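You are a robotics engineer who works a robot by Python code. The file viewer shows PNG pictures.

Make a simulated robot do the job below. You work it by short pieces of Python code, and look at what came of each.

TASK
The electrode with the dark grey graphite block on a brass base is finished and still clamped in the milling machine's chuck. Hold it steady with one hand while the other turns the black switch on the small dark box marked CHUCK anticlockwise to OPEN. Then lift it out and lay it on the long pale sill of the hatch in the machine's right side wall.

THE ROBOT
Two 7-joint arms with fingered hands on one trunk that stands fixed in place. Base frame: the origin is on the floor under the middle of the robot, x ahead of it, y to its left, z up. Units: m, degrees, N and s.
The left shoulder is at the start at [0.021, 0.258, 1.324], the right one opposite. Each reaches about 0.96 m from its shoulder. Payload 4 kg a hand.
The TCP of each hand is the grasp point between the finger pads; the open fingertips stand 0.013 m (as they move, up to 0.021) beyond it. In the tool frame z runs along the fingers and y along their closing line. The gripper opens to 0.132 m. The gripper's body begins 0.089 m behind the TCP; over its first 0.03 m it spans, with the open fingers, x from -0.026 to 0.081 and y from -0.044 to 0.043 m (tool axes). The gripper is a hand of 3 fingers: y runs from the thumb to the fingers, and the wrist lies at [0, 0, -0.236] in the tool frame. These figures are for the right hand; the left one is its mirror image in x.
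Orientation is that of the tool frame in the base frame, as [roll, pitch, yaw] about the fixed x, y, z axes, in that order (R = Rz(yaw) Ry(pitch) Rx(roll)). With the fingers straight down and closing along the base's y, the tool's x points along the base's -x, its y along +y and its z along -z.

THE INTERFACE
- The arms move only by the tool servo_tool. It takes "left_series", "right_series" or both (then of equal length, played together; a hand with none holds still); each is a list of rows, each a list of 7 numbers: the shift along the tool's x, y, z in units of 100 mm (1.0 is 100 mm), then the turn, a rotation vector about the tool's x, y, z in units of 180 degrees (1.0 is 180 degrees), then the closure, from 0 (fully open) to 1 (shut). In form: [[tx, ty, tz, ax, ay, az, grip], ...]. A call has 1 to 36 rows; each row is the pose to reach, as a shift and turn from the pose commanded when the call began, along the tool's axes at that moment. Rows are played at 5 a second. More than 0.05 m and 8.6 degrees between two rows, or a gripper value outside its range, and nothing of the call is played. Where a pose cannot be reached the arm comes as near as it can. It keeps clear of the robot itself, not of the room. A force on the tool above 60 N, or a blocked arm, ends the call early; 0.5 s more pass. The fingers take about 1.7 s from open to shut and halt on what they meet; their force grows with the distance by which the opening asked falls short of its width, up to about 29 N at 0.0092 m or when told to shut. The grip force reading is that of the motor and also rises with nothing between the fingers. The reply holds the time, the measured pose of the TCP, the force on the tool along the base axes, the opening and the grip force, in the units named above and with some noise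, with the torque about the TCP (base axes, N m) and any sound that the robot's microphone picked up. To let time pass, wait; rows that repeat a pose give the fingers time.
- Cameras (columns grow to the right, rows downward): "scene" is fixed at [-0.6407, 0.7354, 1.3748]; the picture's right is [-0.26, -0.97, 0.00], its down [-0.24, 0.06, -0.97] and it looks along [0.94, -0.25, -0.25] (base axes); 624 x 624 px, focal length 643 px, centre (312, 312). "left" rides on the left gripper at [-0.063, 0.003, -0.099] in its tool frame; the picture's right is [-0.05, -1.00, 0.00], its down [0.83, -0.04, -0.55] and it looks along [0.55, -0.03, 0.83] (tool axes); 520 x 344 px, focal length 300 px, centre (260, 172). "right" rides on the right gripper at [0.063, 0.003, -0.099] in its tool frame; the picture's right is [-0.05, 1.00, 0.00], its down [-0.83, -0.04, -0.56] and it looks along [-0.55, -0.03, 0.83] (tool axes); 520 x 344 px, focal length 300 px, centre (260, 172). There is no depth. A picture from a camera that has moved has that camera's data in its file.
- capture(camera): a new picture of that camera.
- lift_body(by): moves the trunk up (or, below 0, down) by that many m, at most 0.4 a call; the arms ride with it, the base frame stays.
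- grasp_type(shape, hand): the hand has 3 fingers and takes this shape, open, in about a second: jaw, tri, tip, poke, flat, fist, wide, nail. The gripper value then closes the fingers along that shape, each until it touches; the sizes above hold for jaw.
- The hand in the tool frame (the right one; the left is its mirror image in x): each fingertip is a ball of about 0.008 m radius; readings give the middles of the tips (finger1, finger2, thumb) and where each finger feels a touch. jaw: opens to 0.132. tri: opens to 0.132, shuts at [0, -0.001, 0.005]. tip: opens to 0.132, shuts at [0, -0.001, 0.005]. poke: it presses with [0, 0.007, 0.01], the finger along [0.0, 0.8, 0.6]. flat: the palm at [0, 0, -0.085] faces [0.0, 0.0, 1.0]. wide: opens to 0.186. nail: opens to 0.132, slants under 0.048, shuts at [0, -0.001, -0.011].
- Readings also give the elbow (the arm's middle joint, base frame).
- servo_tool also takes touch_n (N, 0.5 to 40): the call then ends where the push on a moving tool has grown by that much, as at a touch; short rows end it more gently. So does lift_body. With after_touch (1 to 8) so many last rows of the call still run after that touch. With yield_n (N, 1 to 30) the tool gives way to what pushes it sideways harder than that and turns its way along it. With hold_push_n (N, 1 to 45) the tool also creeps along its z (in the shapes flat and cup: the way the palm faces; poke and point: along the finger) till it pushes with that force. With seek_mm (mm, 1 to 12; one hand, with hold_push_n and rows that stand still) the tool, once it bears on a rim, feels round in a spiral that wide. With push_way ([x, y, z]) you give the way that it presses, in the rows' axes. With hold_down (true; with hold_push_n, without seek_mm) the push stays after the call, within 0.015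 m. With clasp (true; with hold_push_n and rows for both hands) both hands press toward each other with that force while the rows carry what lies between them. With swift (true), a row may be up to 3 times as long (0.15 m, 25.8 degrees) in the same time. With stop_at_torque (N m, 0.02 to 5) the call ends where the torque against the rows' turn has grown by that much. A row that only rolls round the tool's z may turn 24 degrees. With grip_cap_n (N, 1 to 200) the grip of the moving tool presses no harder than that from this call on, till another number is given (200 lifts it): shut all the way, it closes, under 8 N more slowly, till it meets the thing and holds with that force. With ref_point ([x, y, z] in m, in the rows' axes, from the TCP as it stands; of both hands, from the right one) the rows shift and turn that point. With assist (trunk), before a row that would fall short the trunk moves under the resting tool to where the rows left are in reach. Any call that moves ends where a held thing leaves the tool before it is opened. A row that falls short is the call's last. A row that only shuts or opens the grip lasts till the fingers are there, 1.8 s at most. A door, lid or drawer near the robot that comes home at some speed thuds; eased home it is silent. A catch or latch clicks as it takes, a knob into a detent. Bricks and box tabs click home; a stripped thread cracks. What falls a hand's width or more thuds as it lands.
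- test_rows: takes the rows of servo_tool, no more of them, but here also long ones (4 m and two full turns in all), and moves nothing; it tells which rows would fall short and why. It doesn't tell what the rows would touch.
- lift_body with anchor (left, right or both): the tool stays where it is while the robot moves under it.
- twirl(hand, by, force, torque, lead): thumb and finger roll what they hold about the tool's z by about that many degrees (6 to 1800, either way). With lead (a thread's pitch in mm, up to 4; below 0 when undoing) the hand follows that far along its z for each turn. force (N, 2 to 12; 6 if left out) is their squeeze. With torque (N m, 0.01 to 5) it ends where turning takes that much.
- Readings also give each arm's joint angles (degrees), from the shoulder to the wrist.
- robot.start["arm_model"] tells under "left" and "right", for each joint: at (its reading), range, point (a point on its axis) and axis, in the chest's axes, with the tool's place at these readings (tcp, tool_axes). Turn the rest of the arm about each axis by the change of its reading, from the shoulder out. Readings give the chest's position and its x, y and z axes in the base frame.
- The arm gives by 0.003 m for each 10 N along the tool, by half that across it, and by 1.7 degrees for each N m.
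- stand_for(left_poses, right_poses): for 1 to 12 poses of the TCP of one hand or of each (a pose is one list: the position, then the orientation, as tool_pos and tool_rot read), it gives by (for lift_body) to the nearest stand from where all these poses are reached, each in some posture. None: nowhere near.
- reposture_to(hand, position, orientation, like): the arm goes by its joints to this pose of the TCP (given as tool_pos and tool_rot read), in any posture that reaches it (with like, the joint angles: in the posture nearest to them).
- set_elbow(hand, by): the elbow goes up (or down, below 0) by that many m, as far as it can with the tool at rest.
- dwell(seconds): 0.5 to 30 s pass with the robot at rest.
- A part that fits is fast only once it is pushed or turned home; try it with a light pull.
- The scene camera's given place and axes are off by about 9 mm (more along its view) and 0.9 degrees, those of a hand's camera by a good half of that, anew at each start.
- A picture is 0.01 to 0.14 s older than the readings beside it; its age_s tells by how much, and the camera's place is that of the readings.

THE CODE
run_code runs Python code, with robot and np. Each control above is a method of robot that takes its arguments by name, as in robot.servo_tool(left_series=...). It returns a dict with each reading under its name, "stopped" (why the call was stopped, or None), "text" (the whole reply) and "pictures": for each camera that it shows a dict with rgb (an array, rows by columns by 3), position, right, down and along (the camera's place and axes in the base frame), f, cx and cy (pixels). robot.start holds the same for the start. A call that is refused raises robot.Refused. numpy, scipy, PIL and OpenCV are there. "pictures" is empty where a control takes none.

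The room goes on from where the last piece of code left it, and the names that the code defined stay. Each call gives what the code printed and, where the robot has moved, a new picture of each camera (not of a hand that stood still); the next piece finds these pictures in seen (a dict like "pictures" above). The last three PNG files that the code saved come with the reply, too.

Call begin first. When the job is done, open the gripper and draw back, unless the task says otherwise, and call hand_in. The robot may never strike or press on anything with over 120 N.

Request:
begin()

```text
The code runs in /workdir/runs/start0.
time: 0.0
left_tool_pos: [0.3266, 0.4721, 1.228]
left_tool_rot: [-180.0, -0.1, 179.9]
left_wrist_force: [0.8, -0.5, -1.6]
left_torque: [0.01, 0.01, -0.01]
left_finger_gap: 0.1319
left_gripper_force: 0.0
left_shape: jaw
left_fingertips: [[-0.0119, 0.0741, 0.0051], [0.0121, 0.074, 0.0048], [0.0005, -0.0747, 0.0041]]
left_joint angles: [37.3, 116.4, -28.0, 114.0, -66.5, 90.3, -80.0]
left_elbow: [-0.036, 0.5707, 1.4524]
right_tool_pos: [0.3367, 0.0426, 1.2581]
right_tool_rot: [-180.0, -0.2, 180.0]
right_wrist_force: [0.7, -0.1, -0.3]
right_torque: [0.03, 0.0, 0.04]
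right_finger_gap: 0.1321
right_gripper_force: 0.1
right_shape: jaw
right_fingertips: [[0.0127, 0.0744, 0.0056], [-0.0111, 0.0741, 0.0053], [0.0, -0.0754, 0.004]]
right_joint angles: [96.7, 15.4, -66.1, 119.9, 107.2, -109.1, 18.4]
right_elbow: [0.3542, -0.3189, 1.3628]
trunk travel left (down, up): [-0.35, 0.112]
chest position: [-0.0169, 0.0021, 1.3248]
chest axes: [[0.9994, 0.0003, -0.0355], [-0.0004, 1.0, -0.002], [0.0355, 0.002, 0.9994]]
at 0 s; pictures: scene, right, left
```

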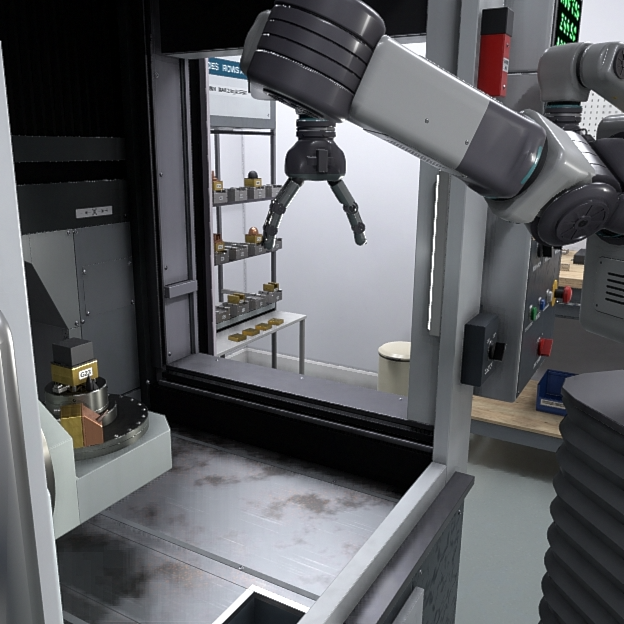

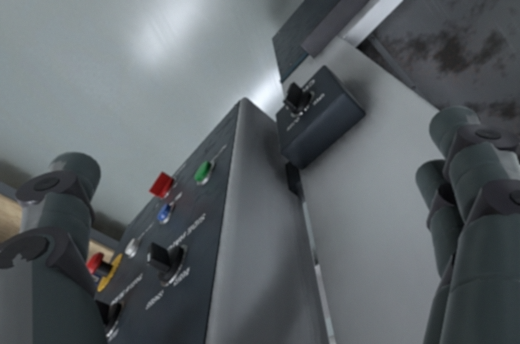

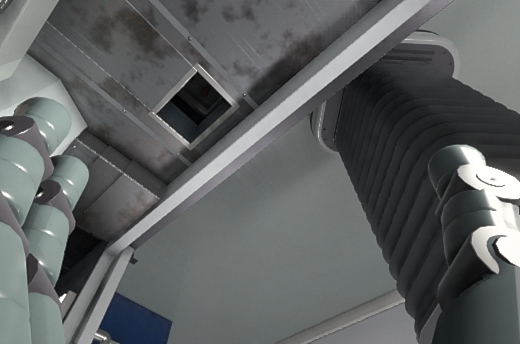

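```python
from PIL import Image
import cv2, json
print(robot.start.keys())
for k,v in robot.start['pictures'].items():
    print(k,{a:(np.round(b,4).tolist() if a!='rgb' else b.shape) for a,b in v.items()})
print(robot.start['arm_model'])
def save(rgb,name,box=None,s=3):
    im=Image.fromarray(np.asarray(rgb,dtype=np.uint8))
    if box: im=im.crop(box)
    im=im.resize((int(im.width*s),int(im.height*s)),Image.LANCZOS)
    im.save(name)
P0=robot.start['pictures']
save(P0['scene']['rgb'],'a.png',(0,300,200,500),5)
save(P0['scene']['rgb'],'b.png',(420,220,620,420),5)
save(P0['right']['rgb'],'c.png',(230,30,400,200),6)
```

```text
dict_keys(['stopped', 'text', 'time', 'left_tool_pos', 'left_tool_rot', 'left_wrist_force', 'left_torque', 'left_finger_gap', 'left_gripper_force', 'left_shape', 'left_fingertips', 'left_joint angles', 'left_elbow', 'right_tool_pos', 'right_tool_rot', 'right_wrist_force', 'right_torque', 'right_finger_gap', 'right_gripper_force', 'right_shape', 'right_fingertips', 'right_joint angles', 'right_elbow', 'trunk travel left (down, up)', 'chest position', 'chest axes', 'pictures', 'arm_model'])
scene {'position': [-0.6407, 0.7354, 1.3748], 'right': [-0.262, -0.9651, 0.0], 'down': [-0.2383, 0.0647, -0.969], 'along': [0.9352, -0.2539, -0.2469], 'f': 642.9, 'cx': 312.0, 'cy': 312.0, 'age_s': 0.086, 'rgb': (624, 624, 3)}
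right {'position': [0.2744, 0.0463, 1.3555], 'right': [0.0515, 0.9987, -0.0012], 'down': [0.8314, -0.0422, 0.5541], 'along': [0.5533, -0.0295, -0.8325], 'f': 299.5, 'cx': 260.0, 'cy': 172.0, 'age_s': 0.028, 'rgb': (344, 520, 3)}
left {'position': [0.3892, 0.4754, 1.3272], 'right': [0.0535, -0.9986, 0.0001], 'down': [-0.83, -0.0444, 0.5561], 'along': [-0.5553, -0.0298, -0.8311], 'f': 299.5, 'cx': 260.0, 'cy': 172.0, 'age_s': 0.023, 'rgb': (344, 520, 3)}
{'left': {'at': [37.27, 116.4, -27.98, 113.99, -66.53, 90.31, -79.99], 'range': [[-66.0, 170.0], [-23.0, 147.0], [-147.0, 147.0], [2.0, 144.0], [-164.0, 164.0], [-115.0, 115.0], [-172.0, 172.0]], 'point': [[0.0374, 0.182, 0.0012], [0.0374, 0.2556, 0.0013], [0.0099, 0.3468, 0.0375], [-0.0242, 0.5661, 0.1283], [0.0976, 0.5739, 0.146], [0.3355, 0.4658, 0.1557], [0.3375, 0.466, 0.1007]], 'axis': [[0.0001, -1.0, -0.002], [0.7946, -0.0011, 0.6072], [0.2701, -0.895, -0.3551], [0.1074, 0.3945, -0.9126], [-0.984, 0.1735, -0.0408], [0.1733, 0.9848, 0.0097], [-0.0365, -0.0034, 0.9993]], 'slides': [False, False, False, False, False, False, False], 'tcp': [0.3441, 0.4666, -0.0805], 'tool_axes': [[-0.9993, -0.0004, -0.0365], [-0.0005, 1.0, 0.0034], [0.0365, 0.0034, -0.9993]]}, 'right': {'at': [96.68, 15.36, -66.06, 119.86, 107.22, -109.12, 18.39], 'range': [[-66.0, 170.0], [-23.0, 147.0], [-147.0, 147.0], [2.0, 144.0], [-164.0, 164.0], [-115.0, 115.0], [-172.0, 172.0]], 'point': [[0.0374, -0.1872, 0.0005], [0.0374, -0.2608, 0.0003], [0.135, -0.2878, 0.0119], [0.3687, -0.323, 0.0525], [0.361, -0.2098, 0.1004], [0.3443, 0.0376, 0.1836], [0.3463, 0.0377, 0.1286]], 'axis': [[0.0001, -1.0, -0.002], [0.1182, 0.002, -0.993], [0.9575, -0.265, 0.1134], [-0.2147, -0.393, 0.8941], [-0.3099, 0.8956, 0.3193], [0.9483, 0.3155, 0.0353], [0.0362, 0.003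, -0.9993]], 'slides': [False, False, False, False, False, False, False], 'tcp': [0.3528, 0.0383, -0.0526], 'tool_axes': [[-0.9993, 0.0001, -0.0362], [-0.0001, 1.0, 0.003], [0.0362, 0.003, -0.9993]]}}
at 0 s; pictures: a.png, b.png, c.png
```

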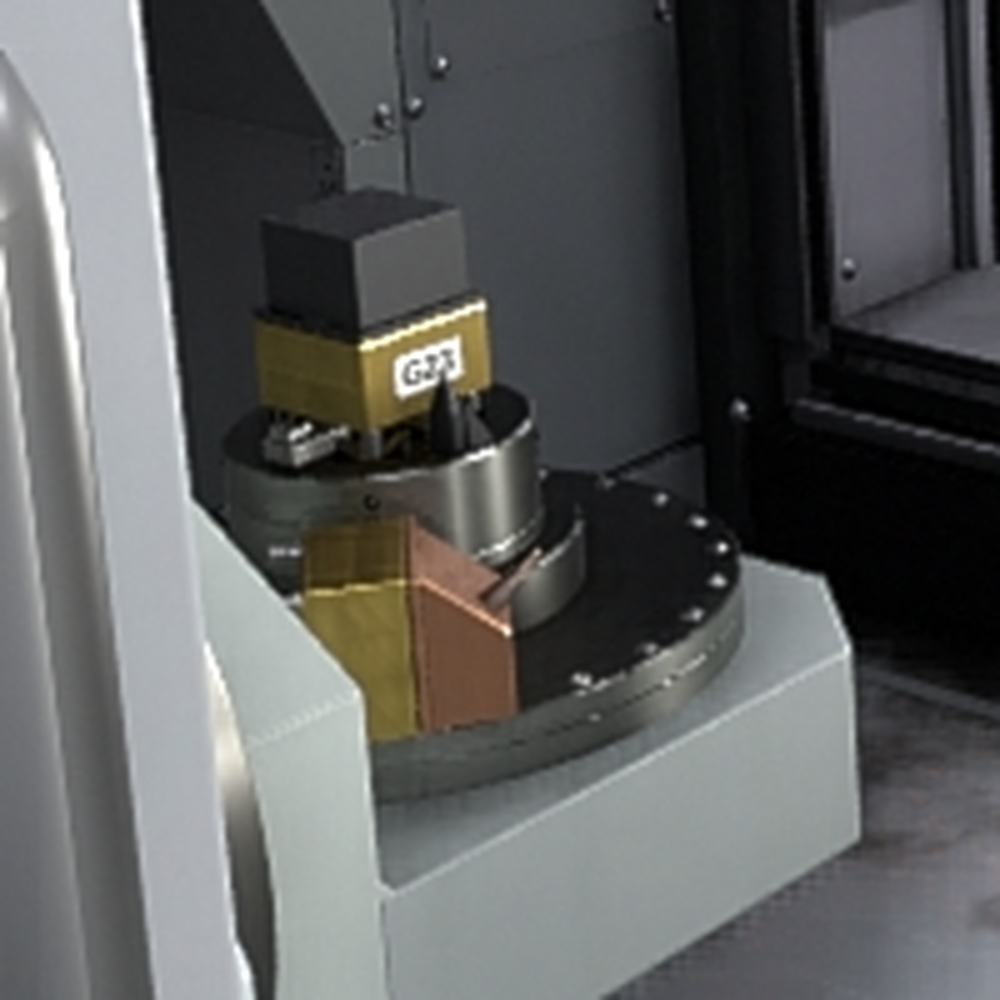

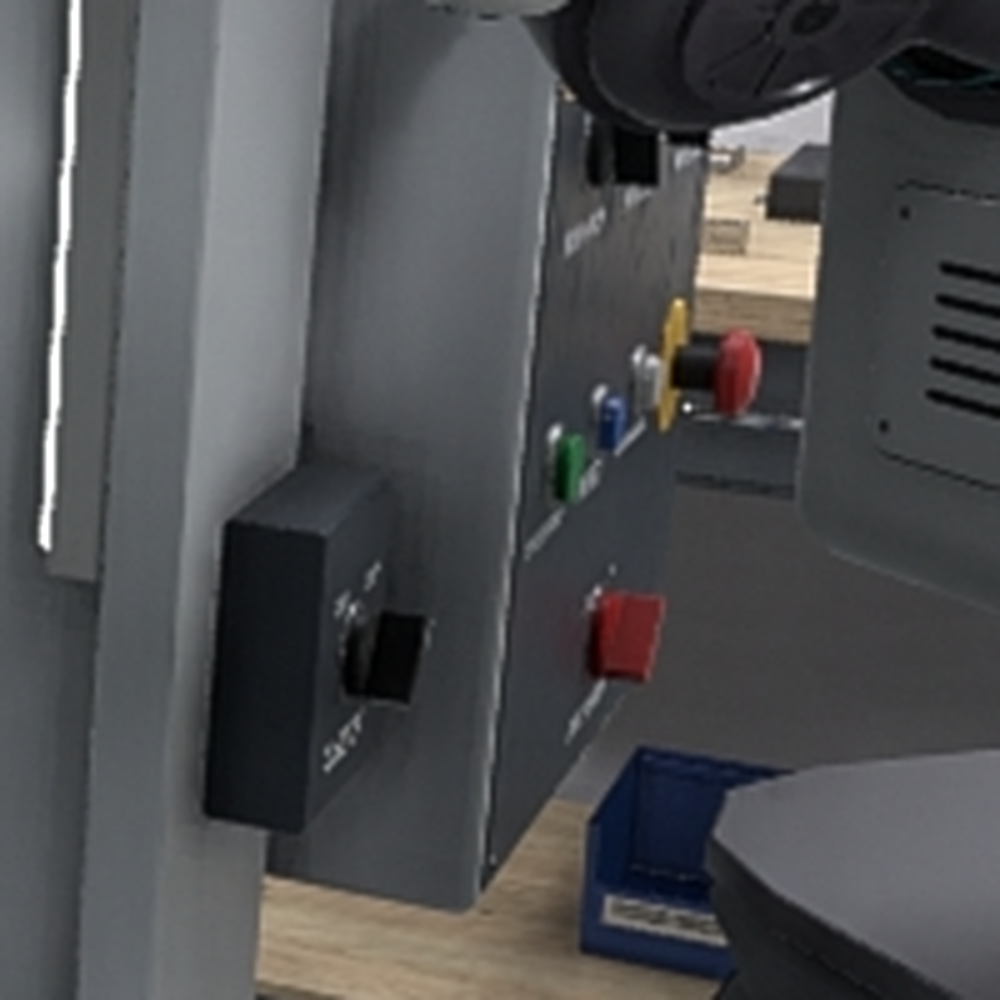

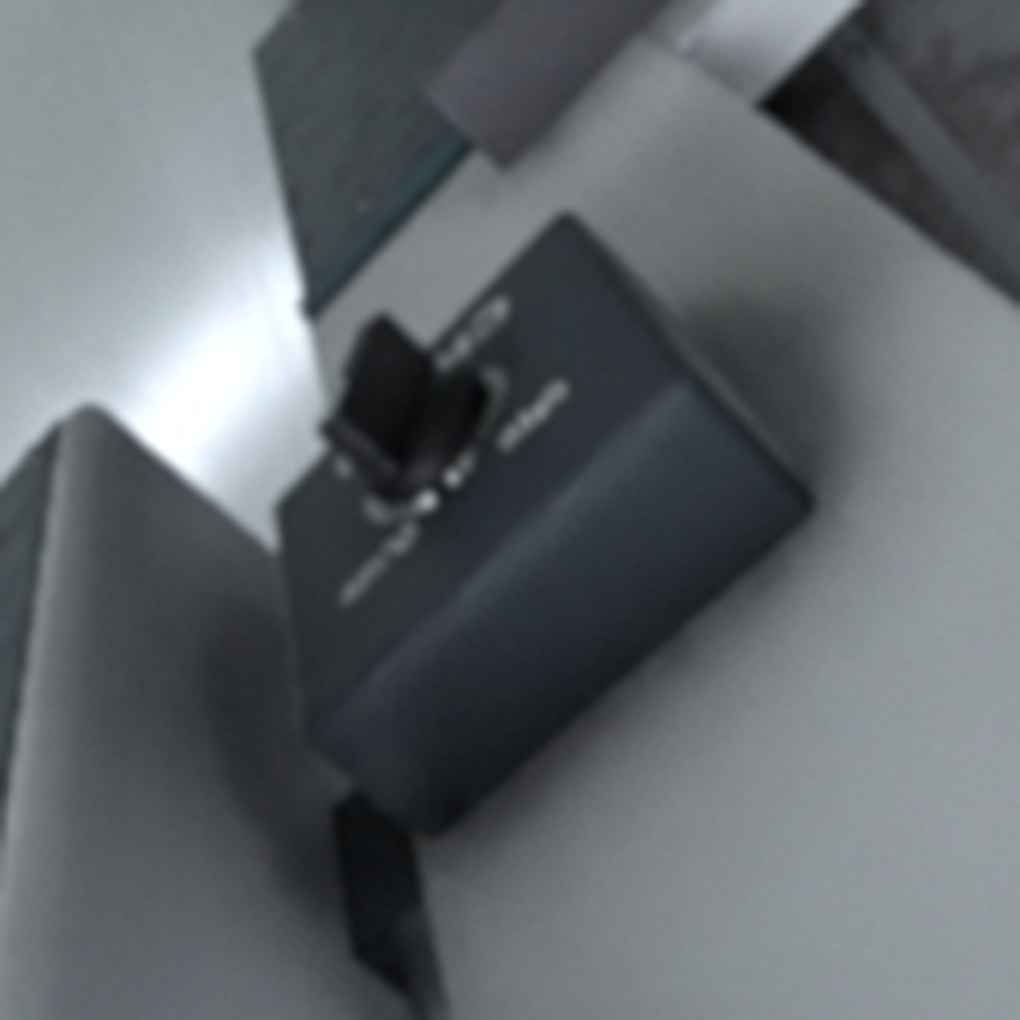

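```python
from scipy.spatial.transform import Rotation as Rot
np.set_printoptions(precision=4,suppress=True,linewidth=150)
def ray(c,u,v):
    d=np.array(c['along'])+np.array(c['right'])*(u-c['cx'])/c['f']+np.array(c['down'])*(v-c['cy'])/c['f']
    return np.array(c['position']),d/np.linalg.norm(d)
def tri(*obs):
    A=np.zeros((3,3));b=np.zeros(3);rs=[]
    for c,u,v in obs:
        o,d=ray(c,u,v);M=np.eye(3)-np.outer(d,d);A+=M;b+=M@o;rs.append((o,M))
    p=np.linalg.solve(A,b)
    return p,np.array([np.linalg.norm(M@(p-o)) for o,M in rs])
def proj(c,p):
    q=np.array(p)-np.array(c['position'])
    z=q@np.array(c['along'])
    return np.array([c['cx']+c['f']*(q@np.array(c['right']))/z,c['cy']+c['f']*(q@np.array(c['down']))/z])
def onz(c,u,v,z):
    o,d=ray(c,u,v);return o+d*(z-o[2])/d[2]
S=P0['scene'];Rr=P0['right'];L=P0['left']
sb=lambda x,y:(S,420+x/5,220+y/5)
rc=lambda x,y:(Rr,230+x/6,30+y/6)
print('box top front left',tri(sb(325,535),rc(688,378)))
print('box top back left',tri(sb(228,520),rc(815,500)))
print('box bot front left',tri(sb(303,832),rc(568,210)))
print('box top front right',tri(sb(392,478),rc(308,742)))
print('knob top tip',tri(sb(428,618),rc(325,430)))
print('knob bottom tip',tri(sb(410,703),rc(382,315)))
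print('red',tri((S,545,347),(Rr,161,185)))
print('green',tri((S,534,313),(Rr,204,173)))
print('estop',tri((S,568,295),(Rr,94,264)))
print('panel bottom left front', tri((S,515,401),(Rr,245,97)))
save(S['rgb'],'a.png',None,2)
save(L['rgb'],'b.png',None,2.5)
save(Rr['rgb'],'c.png',None,2.5)
```

```text
box top front left (array([0.3811, 0.1269, 1.0546]), array([0.0006, 0.0006]))
box top back left (array([0.4052, 0.1526, 1.0552]), array([0.0006, 0.0006]))
box bot front left (array([0.3823, 0.1272, 0.9374]), array([0.0008, 0.0008]))
box top front right (array([0.4483, 0.0603, 1.0554]), array([0.0017, 0.0017]))
knob top tip (array([0.4033, 0.0674, 1.0112]), array([0.001, 0.001]))
knob bottom tip (array([0.3898, 0.0811, 0.9825]), array([0.0011, 0.0011]))
red (array([ 0.5706, -0.142 ,  0.9364]), array([0.0011, 0.0011]))
green (array([ 0.4745, -0.0362,  1.0479]), array([0.0032, 0.0032]))
estop (array([ 0.6508, -0.2465,  1.0341]), array([0.0042, 0.0042]))
panel bottom left front (array([0.4438, 0.0104, 0.8714]), array([0.002, 0.002]))
at 0 s; pictures: a.png, b.png, c.png
```

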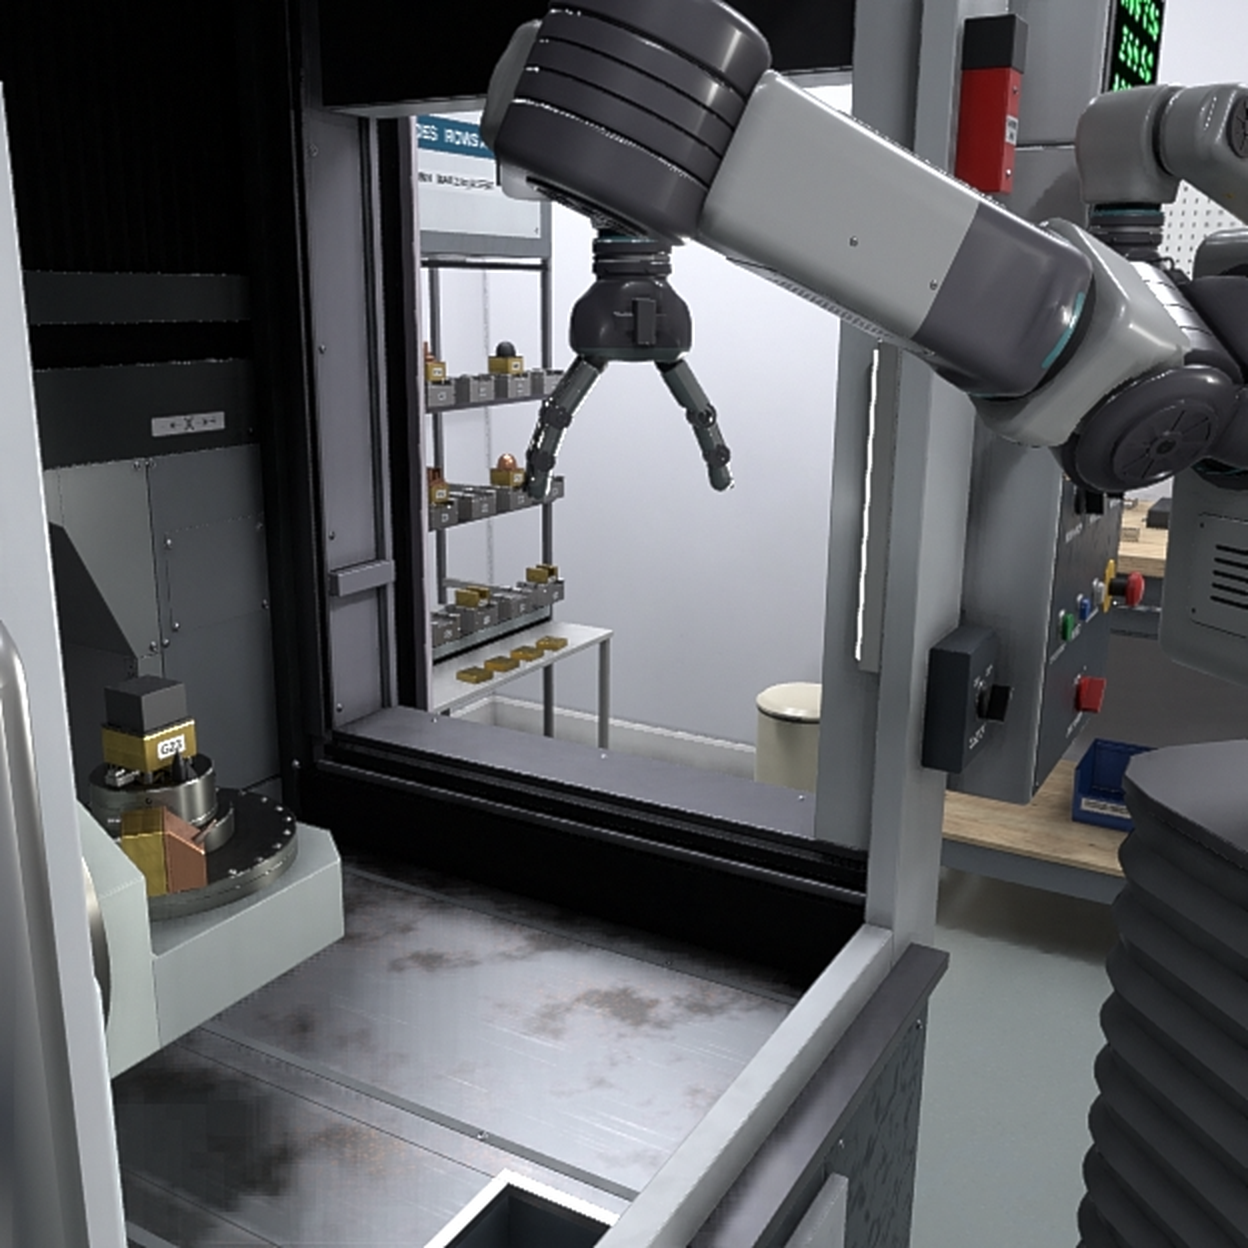

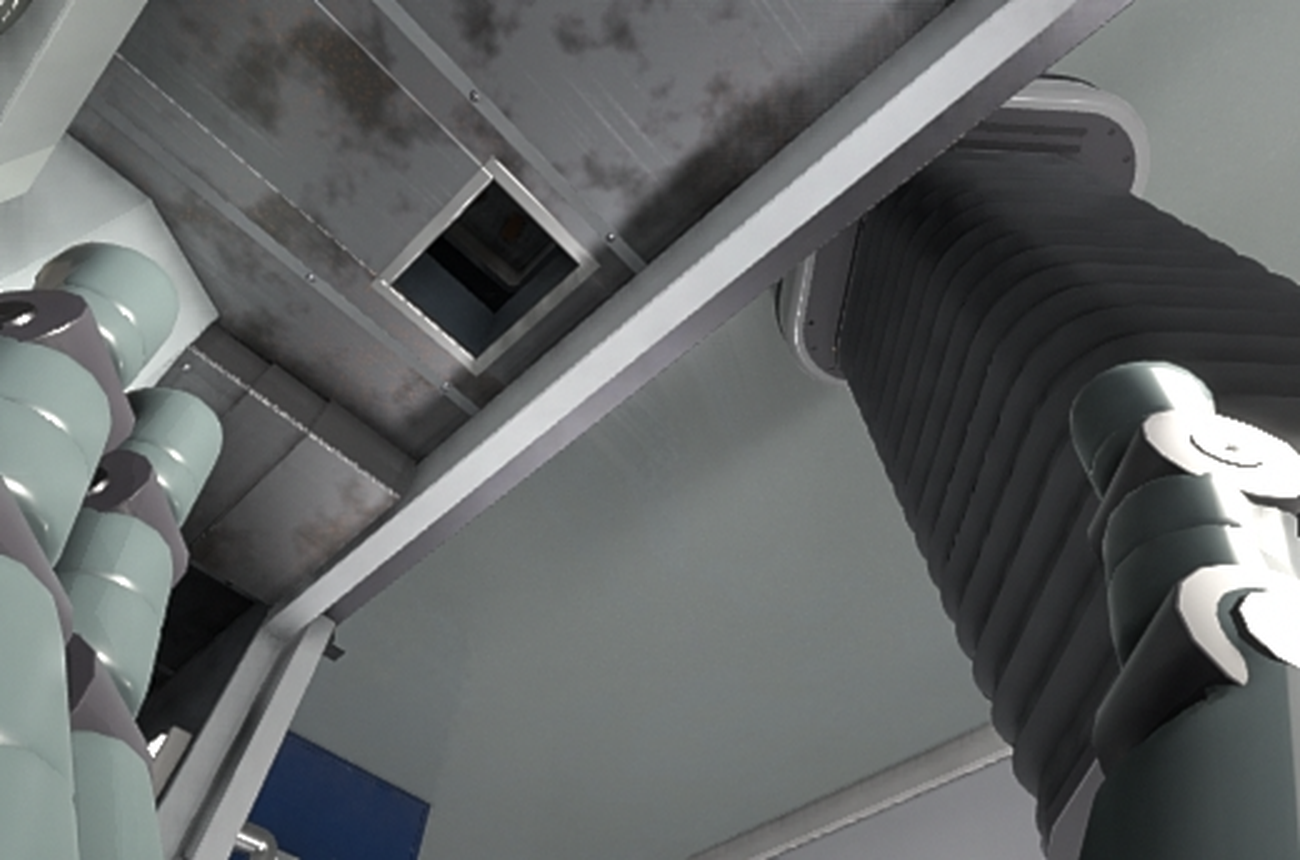

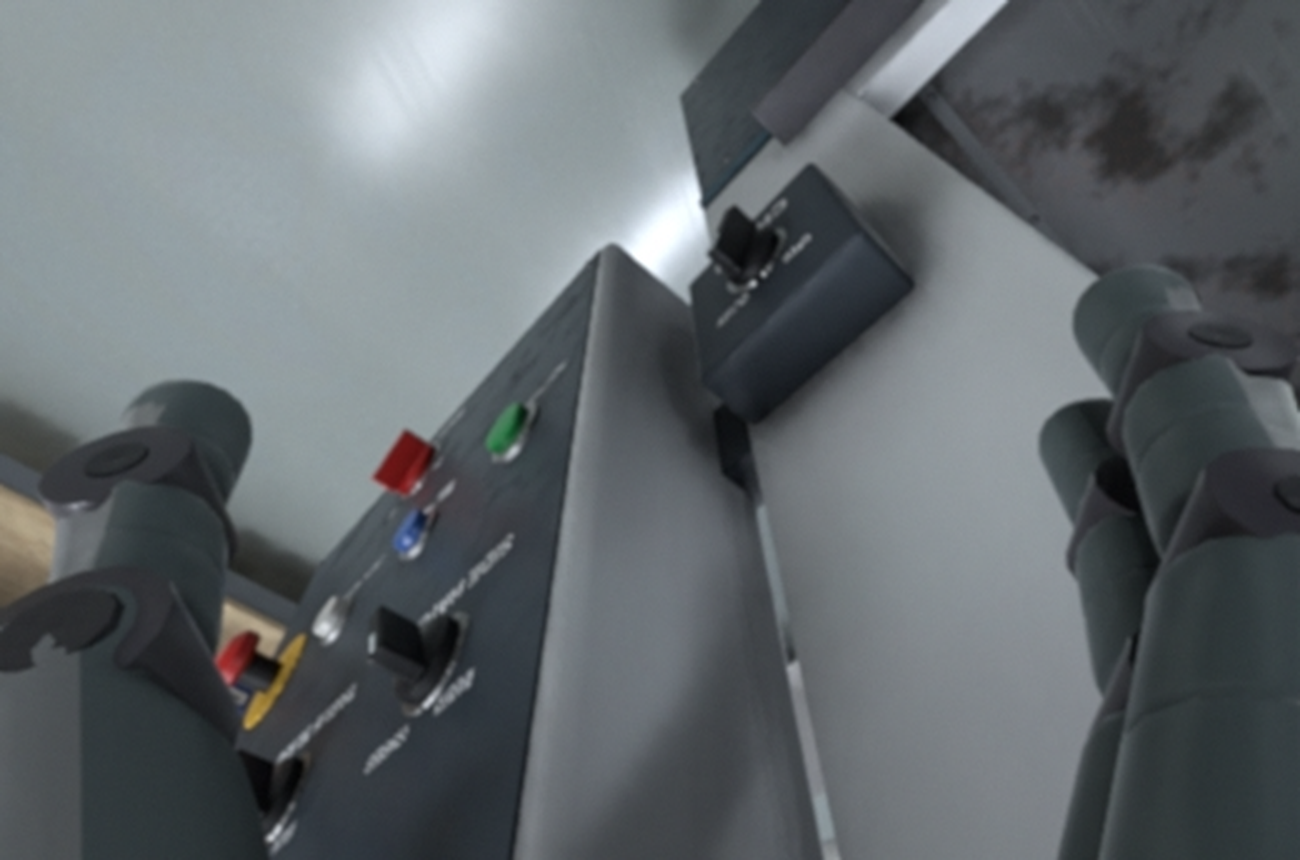

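```python
s2=np.sqrt(.5)
A_=np.array([s2,s2,0]);B_=np.array([s2,-s2,0]);Z_=np.array([0,0,1.])
def M(p): p=np.array(p);return np.array([p@A_,p@B_,p[2]])
def W(a,b,z): return a*A_+b*B_+z*Z_
last=robot.start
def pose(h,r=None):
    r=r or last
    return np.array(r[h+'_tool_pos']),Rot.from_euler('xyz',r[h+'_tool_rot'],degrees=True).as_matrix()
grip={'left':0.,'right':0.}
def mkrows(p0,R0,wps,step=0.03,ang=6.,g0=0.):
    rows=[];pp,RR,gg=p0,R0,g0
    for wp in wps:
        p,R=wp[0],wp[1];g=wp[2] if len(wp)>2 else gg
        rv=Rot.from_matrix(RR.T@R).as_rotvec()
        n=int(max(1,np.ceil(np.linalg.norm(p-pp)/step-1e-6),np.ceil(np.degrees(np.linalg.norm(rv))/ang-1e-6)))
        for i in range(1,n+1):
            t=i/n;pi=pp+(p-pp)*t;Ri=RR@Rot.from_rotvec(rv*t).as_matrix()
            rows.append(list(R0.T@(pi-p0)*10)+list(Rot.from_matrix(R0.T@Ri).as_rotvec()/np.pi)+[gg+(g-gg)*t])
        pp,RR,gg=p,R,g
    return [[float(x) for x in r] for r in rows]
def show(r,hs=('left','right')):
    print('t',r['time'],'stopped:',r['stopped'])
    for h in hs:
        if h+'_tool_pos' in r:
            print(h,'pos',r[h+'_tool_pos'],'M',M(r[h+'_tool_pos']),'rot',r[h+'_tool_rot'],'F',r[h+'_wrist_force'],'T',r[h+'_torque'],'gap',r[h+'_finger_gap'],'gf',r[h+'_gripper_force'])
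            print('   q',r[h+'_joint angles'],'elbowM',M(r[h+'_elbow']))
def upd(r):
    global last
    last={**last,**r};return r
def go(h,wps,step=0.03,ang=6.,test=False,quiet=False,**kw):
    p0,R0=pose(h)
    rows=mkrows(p0,R0,wps,step,ang,grip[h])
    if test:
        r=robot.test_rows(**{h+'_series':rows});print(r['text']);return r
    r=upd(robot.servo_tool(**{h+'_series':rows},**kw));grip[h]=rows[-1][6]
    if not quiet: show(r,(h,))
    return r
def Rz(d): return Rot.from_euler('z',d,degrees=True).as_matrix()
def Rax(ax,d): return Rot.from_rotvec(np.array(ax)/np.linalg.norm(ax)*np.radians(d)).as_matrix()
def fk(h,q,r=None):
    r=r or last
    m=robot.start['arm_model'][h]
    C=np.array(r['chest axes']).T;c=np.array(r['chest position'])
    Rm=np.eye(3);t=np.zeros(3);pts=[];axs=[]
    for i in range(7):
        p=np.array(m['point'][i]);ax=np.array(m['axis'][i])
        pts.append(C@(Rm@p+t)+c);axs.append(C@Rm@ax)
        Ri=Rax(ax,q[i]-m['at'][i])
        t=t+Rm@(p-Ri@p);Rm=Rm@Ri
    tcp=C@(Rm@np.array(m['tcp'])+t)+c
    return tcp,C@Rm@np.array(m['tool_axes']).T,np.array(pts),np.array(axs)
for h in('left','right'):
    t,R,pts,_=fk(h,last[h+'_joint angles']);print(t,pose(h)[0]);print(np.array([M(p) for p in pts]))
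print('door bottom corner L',M(onz(L,110,250,0.75)), 'front lip', tri((S,435,463),(Rr,357,47)))
p,R=pose('left')
go('left',[(p,Rz(-80)@R)],test=True)
r=go('left',[(p,Rz(-80)@R)])
print(r['text'])
```

```text
[0.3239 0.4685 1.2313] [0.3266 0.4721 1.228 ]
[[ 0.1446 -0.1157  1.3243]
 [ 0.1967 -0.1678  1.3243]
 [ 0.2426 -0.2509  1.3612]
 [ 0.3759 -0.428   1.4527]
 [ 0.468  -0.347   1.4661]
 [ 0.56   -0.1023  1.4676]
 [ 0.5601 -0.1023  1.4126]]
[0.3339 0.0402 1.2595] [0.3367 0.0426 1.2581]
[[-0.1163  0.1454  1.3243]
 [-0.1684  0.1975  1.3243]
 [-0.1182  0.2858  1.3325]
 [ 0.0231  0.4769  1.3649]
 [ 0.0989  0.3925  1.4128]
 [ 0.2642  0.2076  1.4958]
 [ 0.2643  0.2077  1.4408]]
door bottom corner L [ 0.4095 -0.8085  0.75  ] front lip (array([0.3921, 0.2109, 0.7856]), array([0.0027, 0.0027]))
every row is in reach
left fingertips at the last pose, as now bent (base frame): [[0.401, 0.471, 1.225], [0.397, 0.495, 1.225], [0.252, 0.457, 1.226]]
t 4.0 stopped: None
left pos [0.3261, 0.4699, 1.2298] M [ 0.5629 -0.1017  1.2298] rot [-179.9, 0.0, 100.2] F [0.3, 0.2, 0.9] T [-0.01, -0.01, 0.04] gap 0.1319 gf 0.0
   q [46.0, 109.7, -31.5, 113.8, -71.4, 97.0, -157.1] elbowM [ 0.3912 -0.434   1.4137]
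time: 4.0
left_tool_pos: [0.3261, 0.4699, 1.2298]
left_tool_rot: [-179.9, 0.0, 100.2]
left_wrist_force: [0.3, 0.2, 0.9]
left_torque: [-0.01, -0.01, 0.04]
left_finger_gap: 0.1319
left_gripper_force: 0.0
left_shape: jaw
left_fingertips: [[-0.0119, 0.0741, 0.0051], [0.0121, 0.074, 0.0048], [0.0005, -0.0747, 0.0041]]
left_joint angles: [46.0, 109.7, -31.5, 113.8, -71.4, 97.0, -157.1]
left_elbow: [-0.0303, 0.5835, 1.4137]
right_tool_pos: [0.3364, 0.0422, 1.2579]
right_tool_rot: [-180.0, -0.2, 180.0]
right_wrist_force: [0.7, 0.3, 0.6]
right_torque: [0.01, 0.0, 0.0]
right_finger_gap: 0.1321
right_gripper_force: 0.0
right_shape: jaw
right_fingertips: [[0.0127, 0.0744, 0.0056], [-0.0111, 0.0741, 0.0053], [0.0, -0.0754, 0.004]]
right_joint angles: [96.7, 15.4, -66.1, 119.9, 107.3, -109.2, 18.4]
right_elbow: [0.3542, -0.3189, 1.3628]
left joints allow a turn about the tool's z of: [10.0, -350.0]
trunk travel left (down, up): [-0.35, 0.112]
chest position: [-0.0169, 0.0021, 1.3248]
chest axes: [[0.9994, -0.0001, -0.0355], [0.0, 1.0, -0.002], [0.0355, 0.002, 0.9994]]
at 4 s; pictures: scene, left
```

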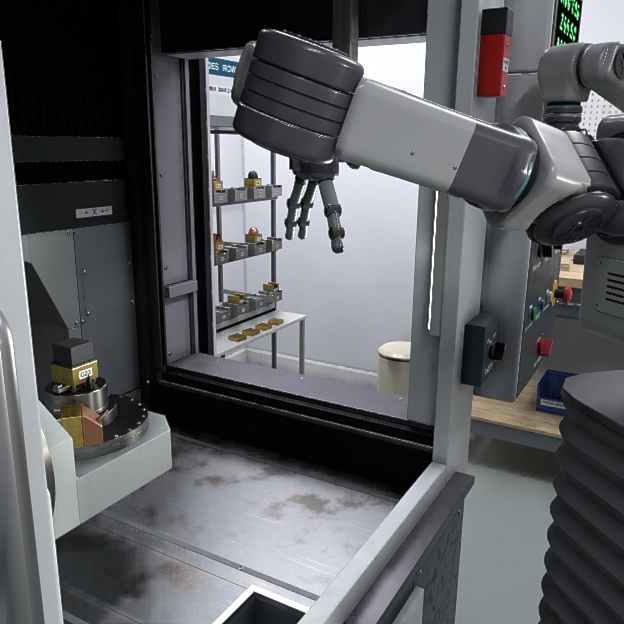

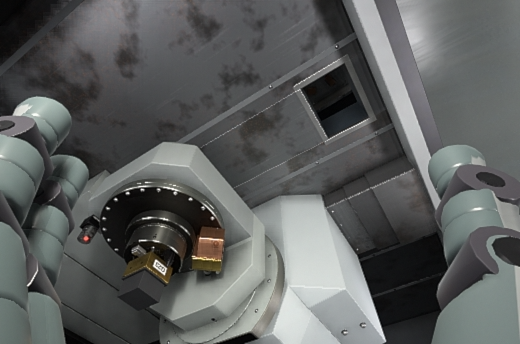

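```python
L1=seen['left'];S1=seen['scene']
save(L1['rgb'],'a.png',(80,170,250,340),6)
save(S1['rgb'],'b.png',(30,325,130,425),10)
```

```text
at 4 s; pictures: a.png, b.png
```

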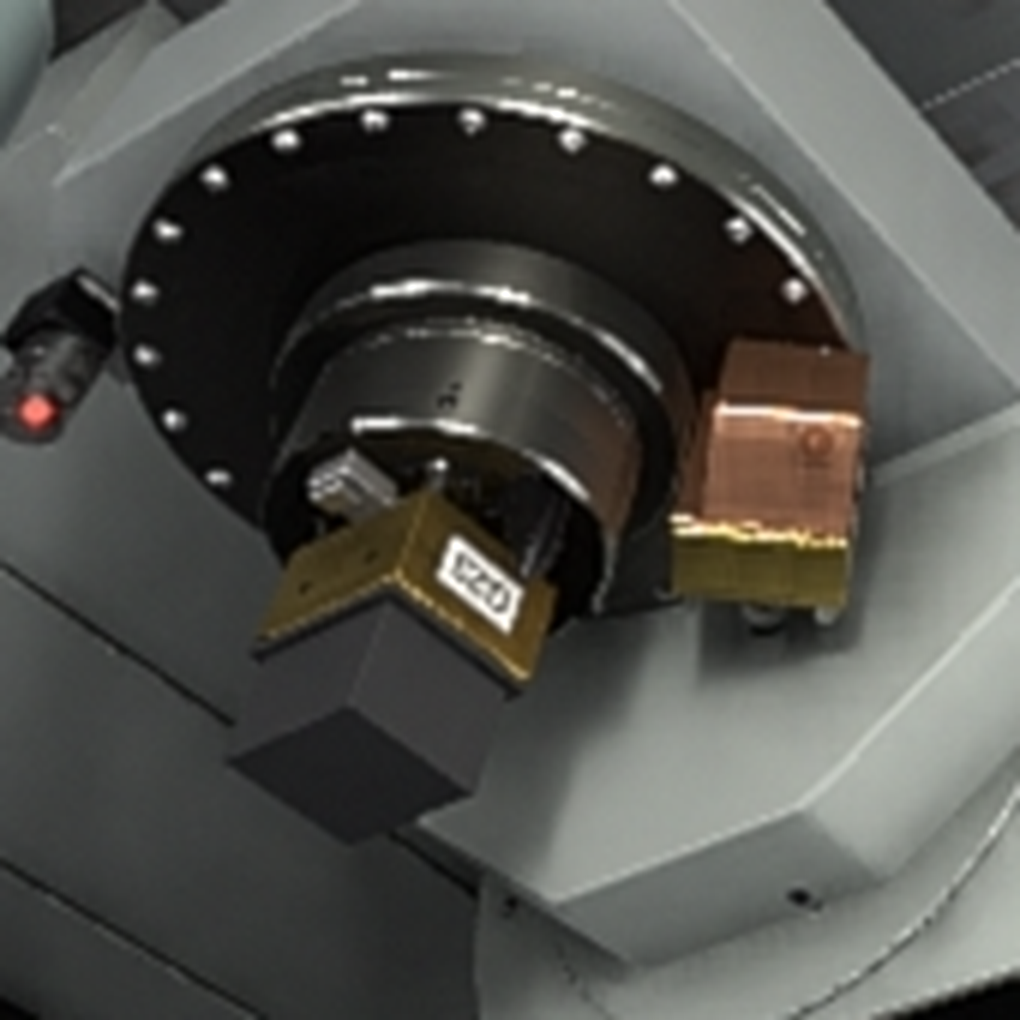

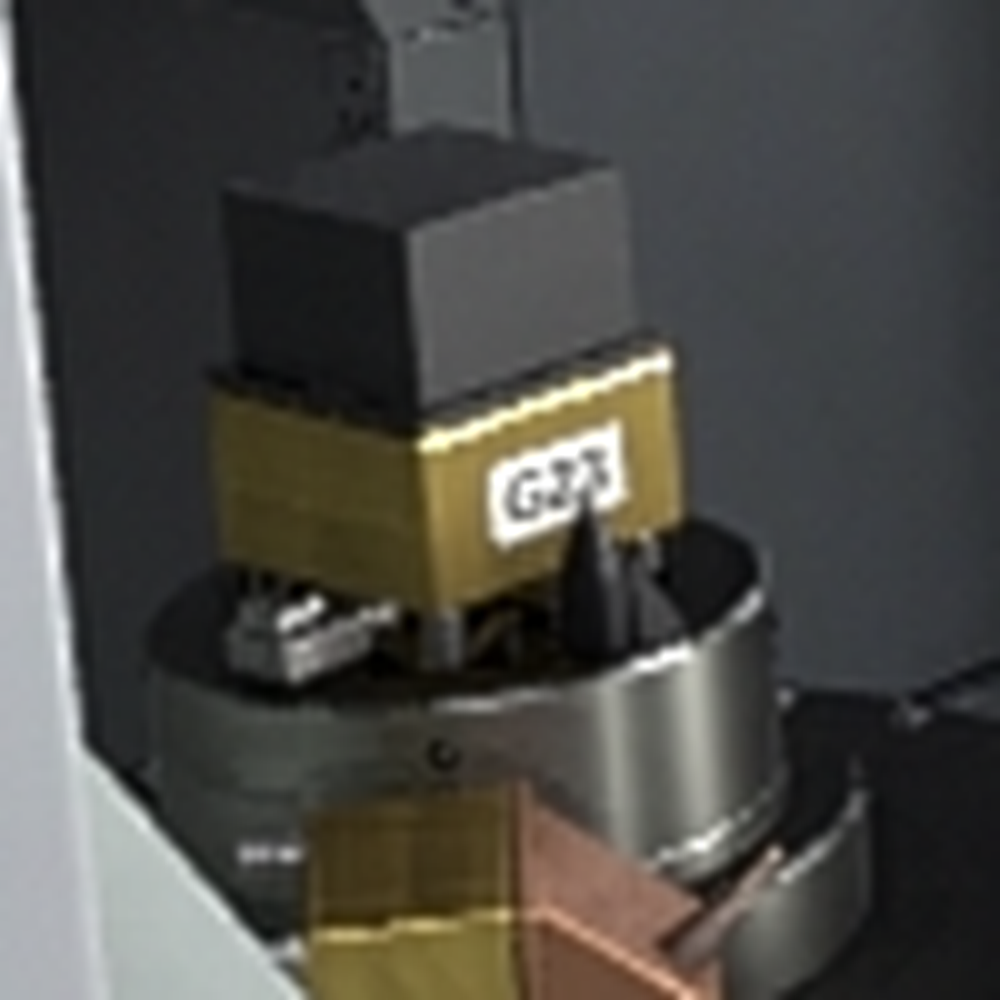

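```python
l1=lambda x,y:(L1,80+x/6,170+y/6)
s1=lambda x,y:(S1,30+x/10,325+y/10)
def T(n,*o):
    p,e=tri(*o);print(n,'M',M(p),'W',p,'err',e.max().round(4));return p
T('graphite top FR',l1(350,708),s1(622,165))
T('graphite top FL',l1(475,795),s1(408,232))
T('graphite top BR',l1(230,763),s1(440,122))
T('graphite top BL',l1(345,843),s1(220,190))
T('brass top FR',l1(393,580),s1(672,355))
T('brass top FL',l1(528,678),s1(422,442))
T('brass bot FR',l1(432,488),s1(686,520))
T('brass bot FL',l1(555,585),s1(437,612))
T('label centre',l1(480,585),s1(557,484))
T('spike tip',l1(525,572),s1(588,497))
T('chute corner',(S,254,586),(L,197,64))
T('chute corner',(S,254,586),(L1,294,86))
def onplane(c,u,v,n,d):
    o,dd=ray(c,u,v);return o+dd*(d-o@n)/(dd@n)
print('left door edge',[M(onplane(S,u,v,A_,a)) for u,v in[(2,42),(57,600)] for a in (0.39,0.42)])
print('right post',[M(onplane(S,u,v,A_,0.394)) for u,v in[(462,180),(447,465),(468,470)]])
for b in (0.15,0.2,0.25):
    print(b,'sill',[M(onplane(S,u,v,B_,b)) for u,v in[(168,366),(407,420),(196,353),(408,396),(162,52)]])
```

```text
graphite top FR M [ 0.8778 -0.2774  1.0658] W [0.4245 0.8169 1.0658] err 0.0031
graphite top FL M [ 0.8778 -0.3202  1.0656] W [0.3943 0.8471 1.0656] err 0.0037
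graphite top BR M [ 0.9193 -0.2783  1.0664] W [0.4532 0.8468 1.0664] err 0.0041
graphite top BL M [ 0.9224 -0.3197  1.0649] W [0.4262 0.8783 1.0649] err 0.0043
brass top FR M [ 0.8743 -0.2735  1.0327] W [0.4249 0.8116 1.0327] err 0.0031
brass top FL M [ 0.8748 -0.3233  1.0317] W [0.39   0.8472 1.0317] err 0.0042
brass bot FR M [ 0.8735 -0.2738  1.0038] W [0.4241 0.8112 1.0038] err 0.0036
brass bot FL M [ 0.8748 -0.323   1.0026] W [0.3902 0.847  1.0026] err 0.0048
label centre M [ 0.8742 -0.2988  1.0178] W [0.4069 0.8294 1.0178] err 0.0035
spike tip M [ 0.8621 -0.3021  1.0178] W [0.396  0.8232 1.0178] err 0.0047
chute corner M [ 0.5814 -0.2585  0.7058] W [0.2283 0.5939 0.7058] err 0.0003
chute corner M [ 0.5781 -0.258   0.7059] W [0.2263 0.5912 0.7059] err 0.0034
left door edge [array([ 0.39  , -0.7385,  1.4291]), array([ 0.42  , -0.7167,  1.4342]), array([ 0.39  , -0.7436,  1.0895]), array([ 0.42  , -0.7223,  1.063 ])]
right post [array([0.394 , 0.1018, 1.3233]), array([0.394 , 0.1087, 0.7971]), array([0.394 , 0.26  , 0.7167])]
0.15 sill [array([1.1179, 0.15  , 0.8566]), array([0.4927, 0.15  , 0.851 ]), array([1.0271, 0.15  , 0.9047]), array([0.4925, 0.15  , 0.9019]), array([1.0826, 0.15  , 1.5754])]
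0.2 sill [array([1.1647, 0.2   , 0.8335]), array([0.5116, 0.2   , 0.8276]), array([1.0699, 0.2   , 0.8838]), array([0.5115, 0.2   , 0.8809]), array([1.1278, 0.2   , 1.5844])]
0.25 sill [array([1.2115, 0.25  , 0.8105]), array([0.5306, 0.25  , 0.8043]), array([1.1126, 0.25  , 0.8628]), array([0.5304, 0.25  , 0.8598]), array([1.173 , 0.25  , 1.5933])]
at 4 s; pictures: none, as the robot has not moved
```

```python
from scipy.optimize import least_squares
def frame(z,x):
    z=np.array(z,float);z/=np.linalg.norm(z);x=np.array(x,float);x=x-z*(x@z);x/=np.linalg.norm(x)
    return np.array([x,np.cross(z,x),z]).T
def ik(h,p,R,q0,w=0.0005,r=None):
    rg=np.array(robot.start['arm_model'][h]['range'])
    q0=np.clip(np.array(q0,float),rg[:,0]+3,rg[:,1]-3)
    def f(q):
        t,RR,_,_=fk(h,q,r)
        return np.r_[(t-p)*10,Rot.from_matrix(RR@R.T).as_rotvec()*3,w*(q-q0)]
    s=least_squares(f,q0,bounds=(rg[:,0]+2,rg[:,1]-2),max_nfev=60)
    return s.x,np.linalg.norm(s.fun[:6])
def sim(h,wps,q=None,every=1):
    p0,R0=pose(h);q=np.array(last[h+'_joint angles']) if q is None else q
    if q is not None: p0,R0,_,_=fk(h,q)
    for i,rw in enumerate(mkrows(p0,R0,wps,0.06,12)):
        p=p0+R0@np.array(rw[:3])/10;R=R0@Rot.from_rotvec(np.array(rw[3:6])*np.pi).as_matrix()
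        q,e=ik(h,p,R,q)
        pts=fk(h,q)[2]
        if i%every==0: print(i,q.round(0),round(e,3),'elb',M(pts[3]).round(2),'wr',M(pts[5]).round(2))
    return q
def Rknob(deg): # blade angle clockwise from vertical as seen from the front
    t=np.radians(deg);return frame(A_,-(np.cos(t)*Z_+np.sin(t)*B_))
def Rl(pitch,yaw=0): # left hand, camera on top
    t=np.radians(pitch);return Rz(yaw)@frame(np.cos(t)*A_-np.sin(t)*Z_,-np.sin(t)*A_-np.cos(t)*Z_)
wps=[(W(0.26,0.228,0.997),Rknob(45)),(W(0.34,0.228,0.997),Rknob(45)),(W(0.34,0.228,0.997),Rknob(-45))]
sim('right',wps)
p0,R0=pose('right');print(robot.test_rows(right_series=mkrows(p0,R0,wps,0.045,8.4))['text'])
E=W(0.899,-0.2985,1.0175)
Rg=Rl(40)
wps=[(W(0.70,-0.2,1.2),Rl(60)),(E-0.12*Rg[:,2],Rg),(E,Rg)]
sim('left',wps)
p0,R0=pose('left');print(robot.test_rows(left_series=mkrows(p0,R0,wps,0.045,8.4))['text'])
```

```text
0 [  92.   22.  -68.  132.   94. -101.   19.] 0.0 elb [-0.01  0.5   1.34] wr [0.22 0.21 1.46]
1 [ 87.  28. -73. 142.  78. -94.  21.] 0.0 elb [-0.04  0.51  1.31] wr [0.17 0.21 1.41]
2 [  46.   14.  -60.  142.   37. -113.    0.] 0.269 elb [-0.03  0.41  1.09] wr [0.16 0.22 1.36]
3 [ -10.  -21.  -53.  142.  -22. -103.  -61.] 0.113 elb [-0.1   0.06  1.02] wr [0.11 0.21 1.3 ]
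4 [-28. -21. -50. 142. -20. -77. -72.] 0.276 elb [-0.16 -0.    1.05] wr [0.09 0.21 1.22]
5 [ 13.  45. -74. 142. -25. -48.   7.] 0.018 elb [-0.28  0.39  1.07] wr [0.04 0.22 1.15]
6 [ -6.  42. -59. 130. -51. -24.  22.] 0.001 elb [-0.33  0.33  1.06] wr [0.03 0.23 1.08]
7 [-32.  17. -35. 119. -48.  10.  -5.] 0.001 elb [-0.34  0.14  1.03] wr [0.02 0.23 1.  ]
8 [-24.  15. -38. 115. -48.   6.  -3.] 0.0 elb [-0.3   0.16  1.01] wr [0.06 0.23 1.  ]
9 [-18.  12. -41. 110. -47.   3.  -2.] 0.0 elb [-0.27  0.17  1.  ] wr [0.1  0.23 1.  ]
10 [-18.  11. -40. 109. -53.   4.  -8.] 0.0 elb [-0.27  0.17  1.  ] wr [0.1  0.23 1.  ]
11 [-18.  11. -39. 109. -58.   6. -15.] 0.0 elb [-0.27  0.16  1.  ] wr [0.1  0.23 1.  ]
12 [-19.  10. -38. 108. -62.   7. -22.] 0.0 elb [-0.26  0.16  1.  ] wr [0.1  0.23 1.  ]
13 [-20.   9. -36. 108. -67.   9. -30.] 0.0 elb [-0.26  0.15  1.  ] wr [0.1  0.23 1.  ]
14 [-20.   7. -35. 108. -71.  11. -38.] 0.0 elb [-0.26  0.14  1.  ] wr [0.1  0.23 1.  ]
15 [-21.   6. -33. 107. -74.  12. -47.] 0.0 elb [-0.26  0.13  1.  ] wr [0.1  0.23 1.  ]
16 [-22.   5. -32. 107. -77.  14. -56.] 0.0 elb [-0.26  0.13  1.  ] wr [0.1  0.23 1.  ]
17 [-23.   3. -31. 107. -79.  15. -67.] 0.0 elb [-0.25  0.12  1.  ] wr [0.1  0.23 1.  ]
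right hand would fall short: row 4, 5, 6, 7, 8, 9, 10, 11, 12, 13 (row 4: joint 4 at its end (1 is at the shoulder); short by 0.021 m and 7.0 degrees; another posture of the arm reaches the last pose; with assist the robot looks for a place from which the rows are in reach)
right fingertips at the last pose, as now bent (base frame): [[0.375, 0.113, 0.937], [0.362, 0.125, 0.954], [0.442, 0.044, 1.051]]
0 [  49.  114.  -36.  114.  -70.   91. -150.] 0.0 elb [ 0.37 -0.44  1.42] wr [ 0.56 -0.12  1.47]
1 [  50.  117.  -41.  114.  -69.   86. -143.] 0.0 elb [ 0.36 -0.45  1.43] wr [ 0.57 -0.14  1.46]
2 [  52.  120.  -44.  114.  -69.   81. -135.] 0.0 elb [ 0.34 -0.45  1.44] wr [ 0.57 -0.16  1.46]
3 [  53.  122.  -47.  114.  -70.   77. -126.] 0.0 elb [ 0.33 -0.46  1.44] wr [ 0.57 -0.17  1.45]
4 [  53.  124.  -49.  115.  -70.   72. -116.] 0.0 elb [ 0.32 -0.46  1.45] wr [ 0.57 -0.18  1.45]
5 [  53.  126.  -50.  115.  -72.   68. -106.] 0.0 elb [ 0.31 -0.46  1.45] wr [ 0.57 -0.19  1.44]
6 [ 52. 128. -51. 115. -74.  64. -95.] 0.0 elb [ 0.3  -0.46  1.46] wr [ 0.57 -0.2   1.43]
7 [ 51. 129. -52. 115. -76.  61. -84.] 0.0 elb [ 0.3  -0.46  1.47] wr [ 0.57 -0.2   1.42]
8 [ 49. 129. -51. 115. -79.  59. -71.] 0.0 elb [ 0.3  -0.46  1.47] wr [ 0.57 -0.2   1.42]
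9 [ 47. 129. -51. 114. -82.  57. -58.] 0.0 elb [ 0.31 -0.45  1.48] wr [ 0.58 -0.2   1.41]
10 [ 44. 129. -49. 113. -85.  57. -44.] 0.0 elb [ 0.31 -0.45  1.48] wr [ 0.58 -0.2   1.4 ]
11 [ 45. 128. -57. 111. -94.  45. -42.] 0.0 elb [ 0.31 -0.45  1.47] wr [ 0.59 -0.23  1.35]
12 [  45.  126.  -64.  108. -105.   35.  -37.] 0.0 elb [ 0.33 -0.45  1.46] wr [ 0.61 -0.27  1.3 ]
13 [  49.  121.  -72.  103. -121.   28.  -28.] 0.0 elb [ 0.34 -0.46  1.43] wr [ 0.63 -0.3   1.25]
14 [  47.  112.  -72.   92. -121.   25.  -30.] 0.0 elb [ 0.38 -0.44  1.4 ] wr [ 0.67 -0.3   1.21]
15 [  46.  102.  -72.   79. -118.   22.  -36.] 0.0 elb [ 0.42 -0.42  1.36] wr [ 0.72 -0.3   1.17]
every row is in reach
left fingertips at the last pose, as now bent (base frame): [[0.382, 0.908, 1.025], [0.371, 0.897, 1.006], [0.481, 0.796, 1.016]]
at 4 s; pictures: scene
```

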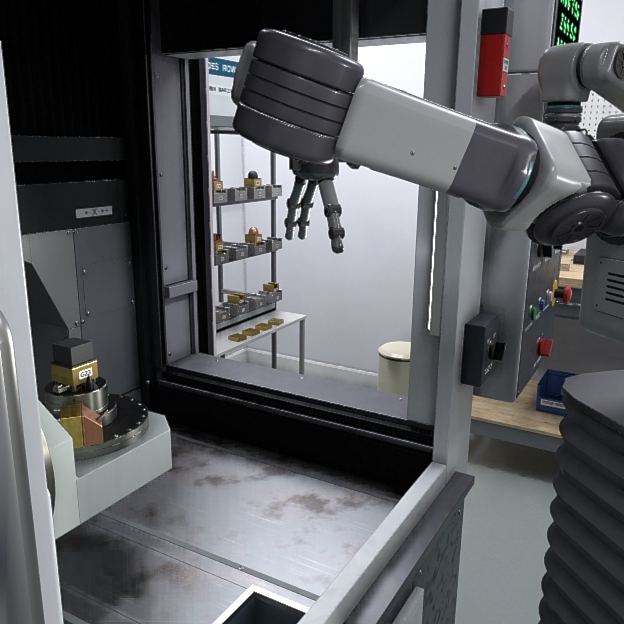

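```python
p,R=pose('left')
wr=p-0.236*R[:,2]
R2=Rax(np.cross(R[:,2],R[:,0]),42)@R
p2=wr+np.array([0,-0.02,-0.03])+0.236*R2[:,2]
print(M(p2),R2[:,2])
sim('left',[(p2,R2)])
go('left',[(p2,R2)],test=True)
```

```text
[ 0.6389 -0.2172  1.2604] [-0.1198  0.6583 -0.7431]
0 [  42.  111.  -26.  114.  -79.  101. -158.] 0.0 elb [ 0.39 -0.43  1.43] wr [ 0.55 -0.1   1.47]
1 [  38.  113.  -23.  114.  -86.  104. -159.] 0.0 elb [ 0.39 -0.43  1.44] wr [ 0.55 -0.09  1.47]
2 [  34.  116.  -21.  115.  -94.  105. -160.] 0.0 elb [ 0.38 -0.42  1.46] wr [ 0.55 -0.09  1.46]
3 [  31.  119.  -21.  117. -102.  104. -161.] 0.0 elb [ 0.38 -0.42  1.47] wr [ 0.55 -0.09  1.44]
every row is in reach
left fingertips at the last pose, as now bent (base frame): [[0.372, 0.613, 1.249], [0.369, 0.631, 1.265], [0.224, 0.595, 1.258]]
at 4 s; pictures: scene
```

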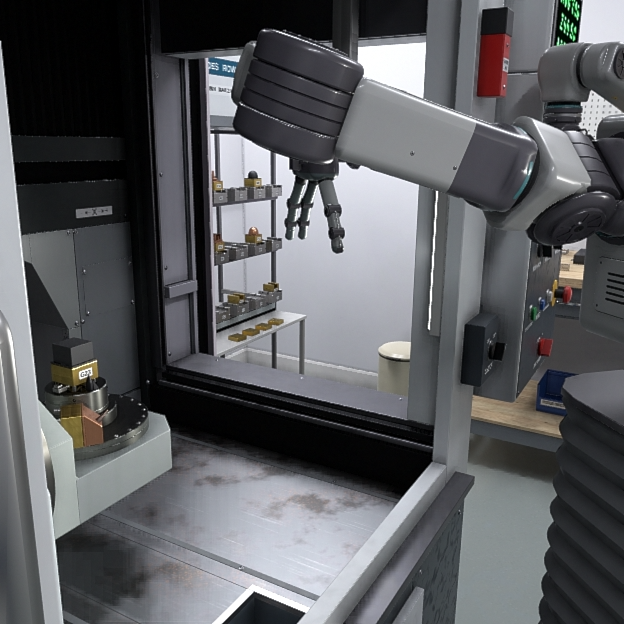

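```python
r=go('left',[(p2,R2)])
L2=robot.capture(camera='left')['pictures']['left']
save(L2['rgb'][::-1,::-1],'a.png',None,2.5)
```

```text
t 5.9 stopped: None
left pos [0.299, 0.605, 1.261] M [ 0.6392 -0.2164  1.261 ] rot [-179.9, -42.3, 100.1] F [-0.2, -0.3, 0.8] T [-0.01, -0.02, -0.01] gap 0.1319 gf 0.1
   q [26.7, 125.4, -20.1, 117.0, -97.1, 99.2, -159.4] elbowM [ 0.3591 -0.4044  1.5066]
at 6 s; pictures: scene, left, a.png
```

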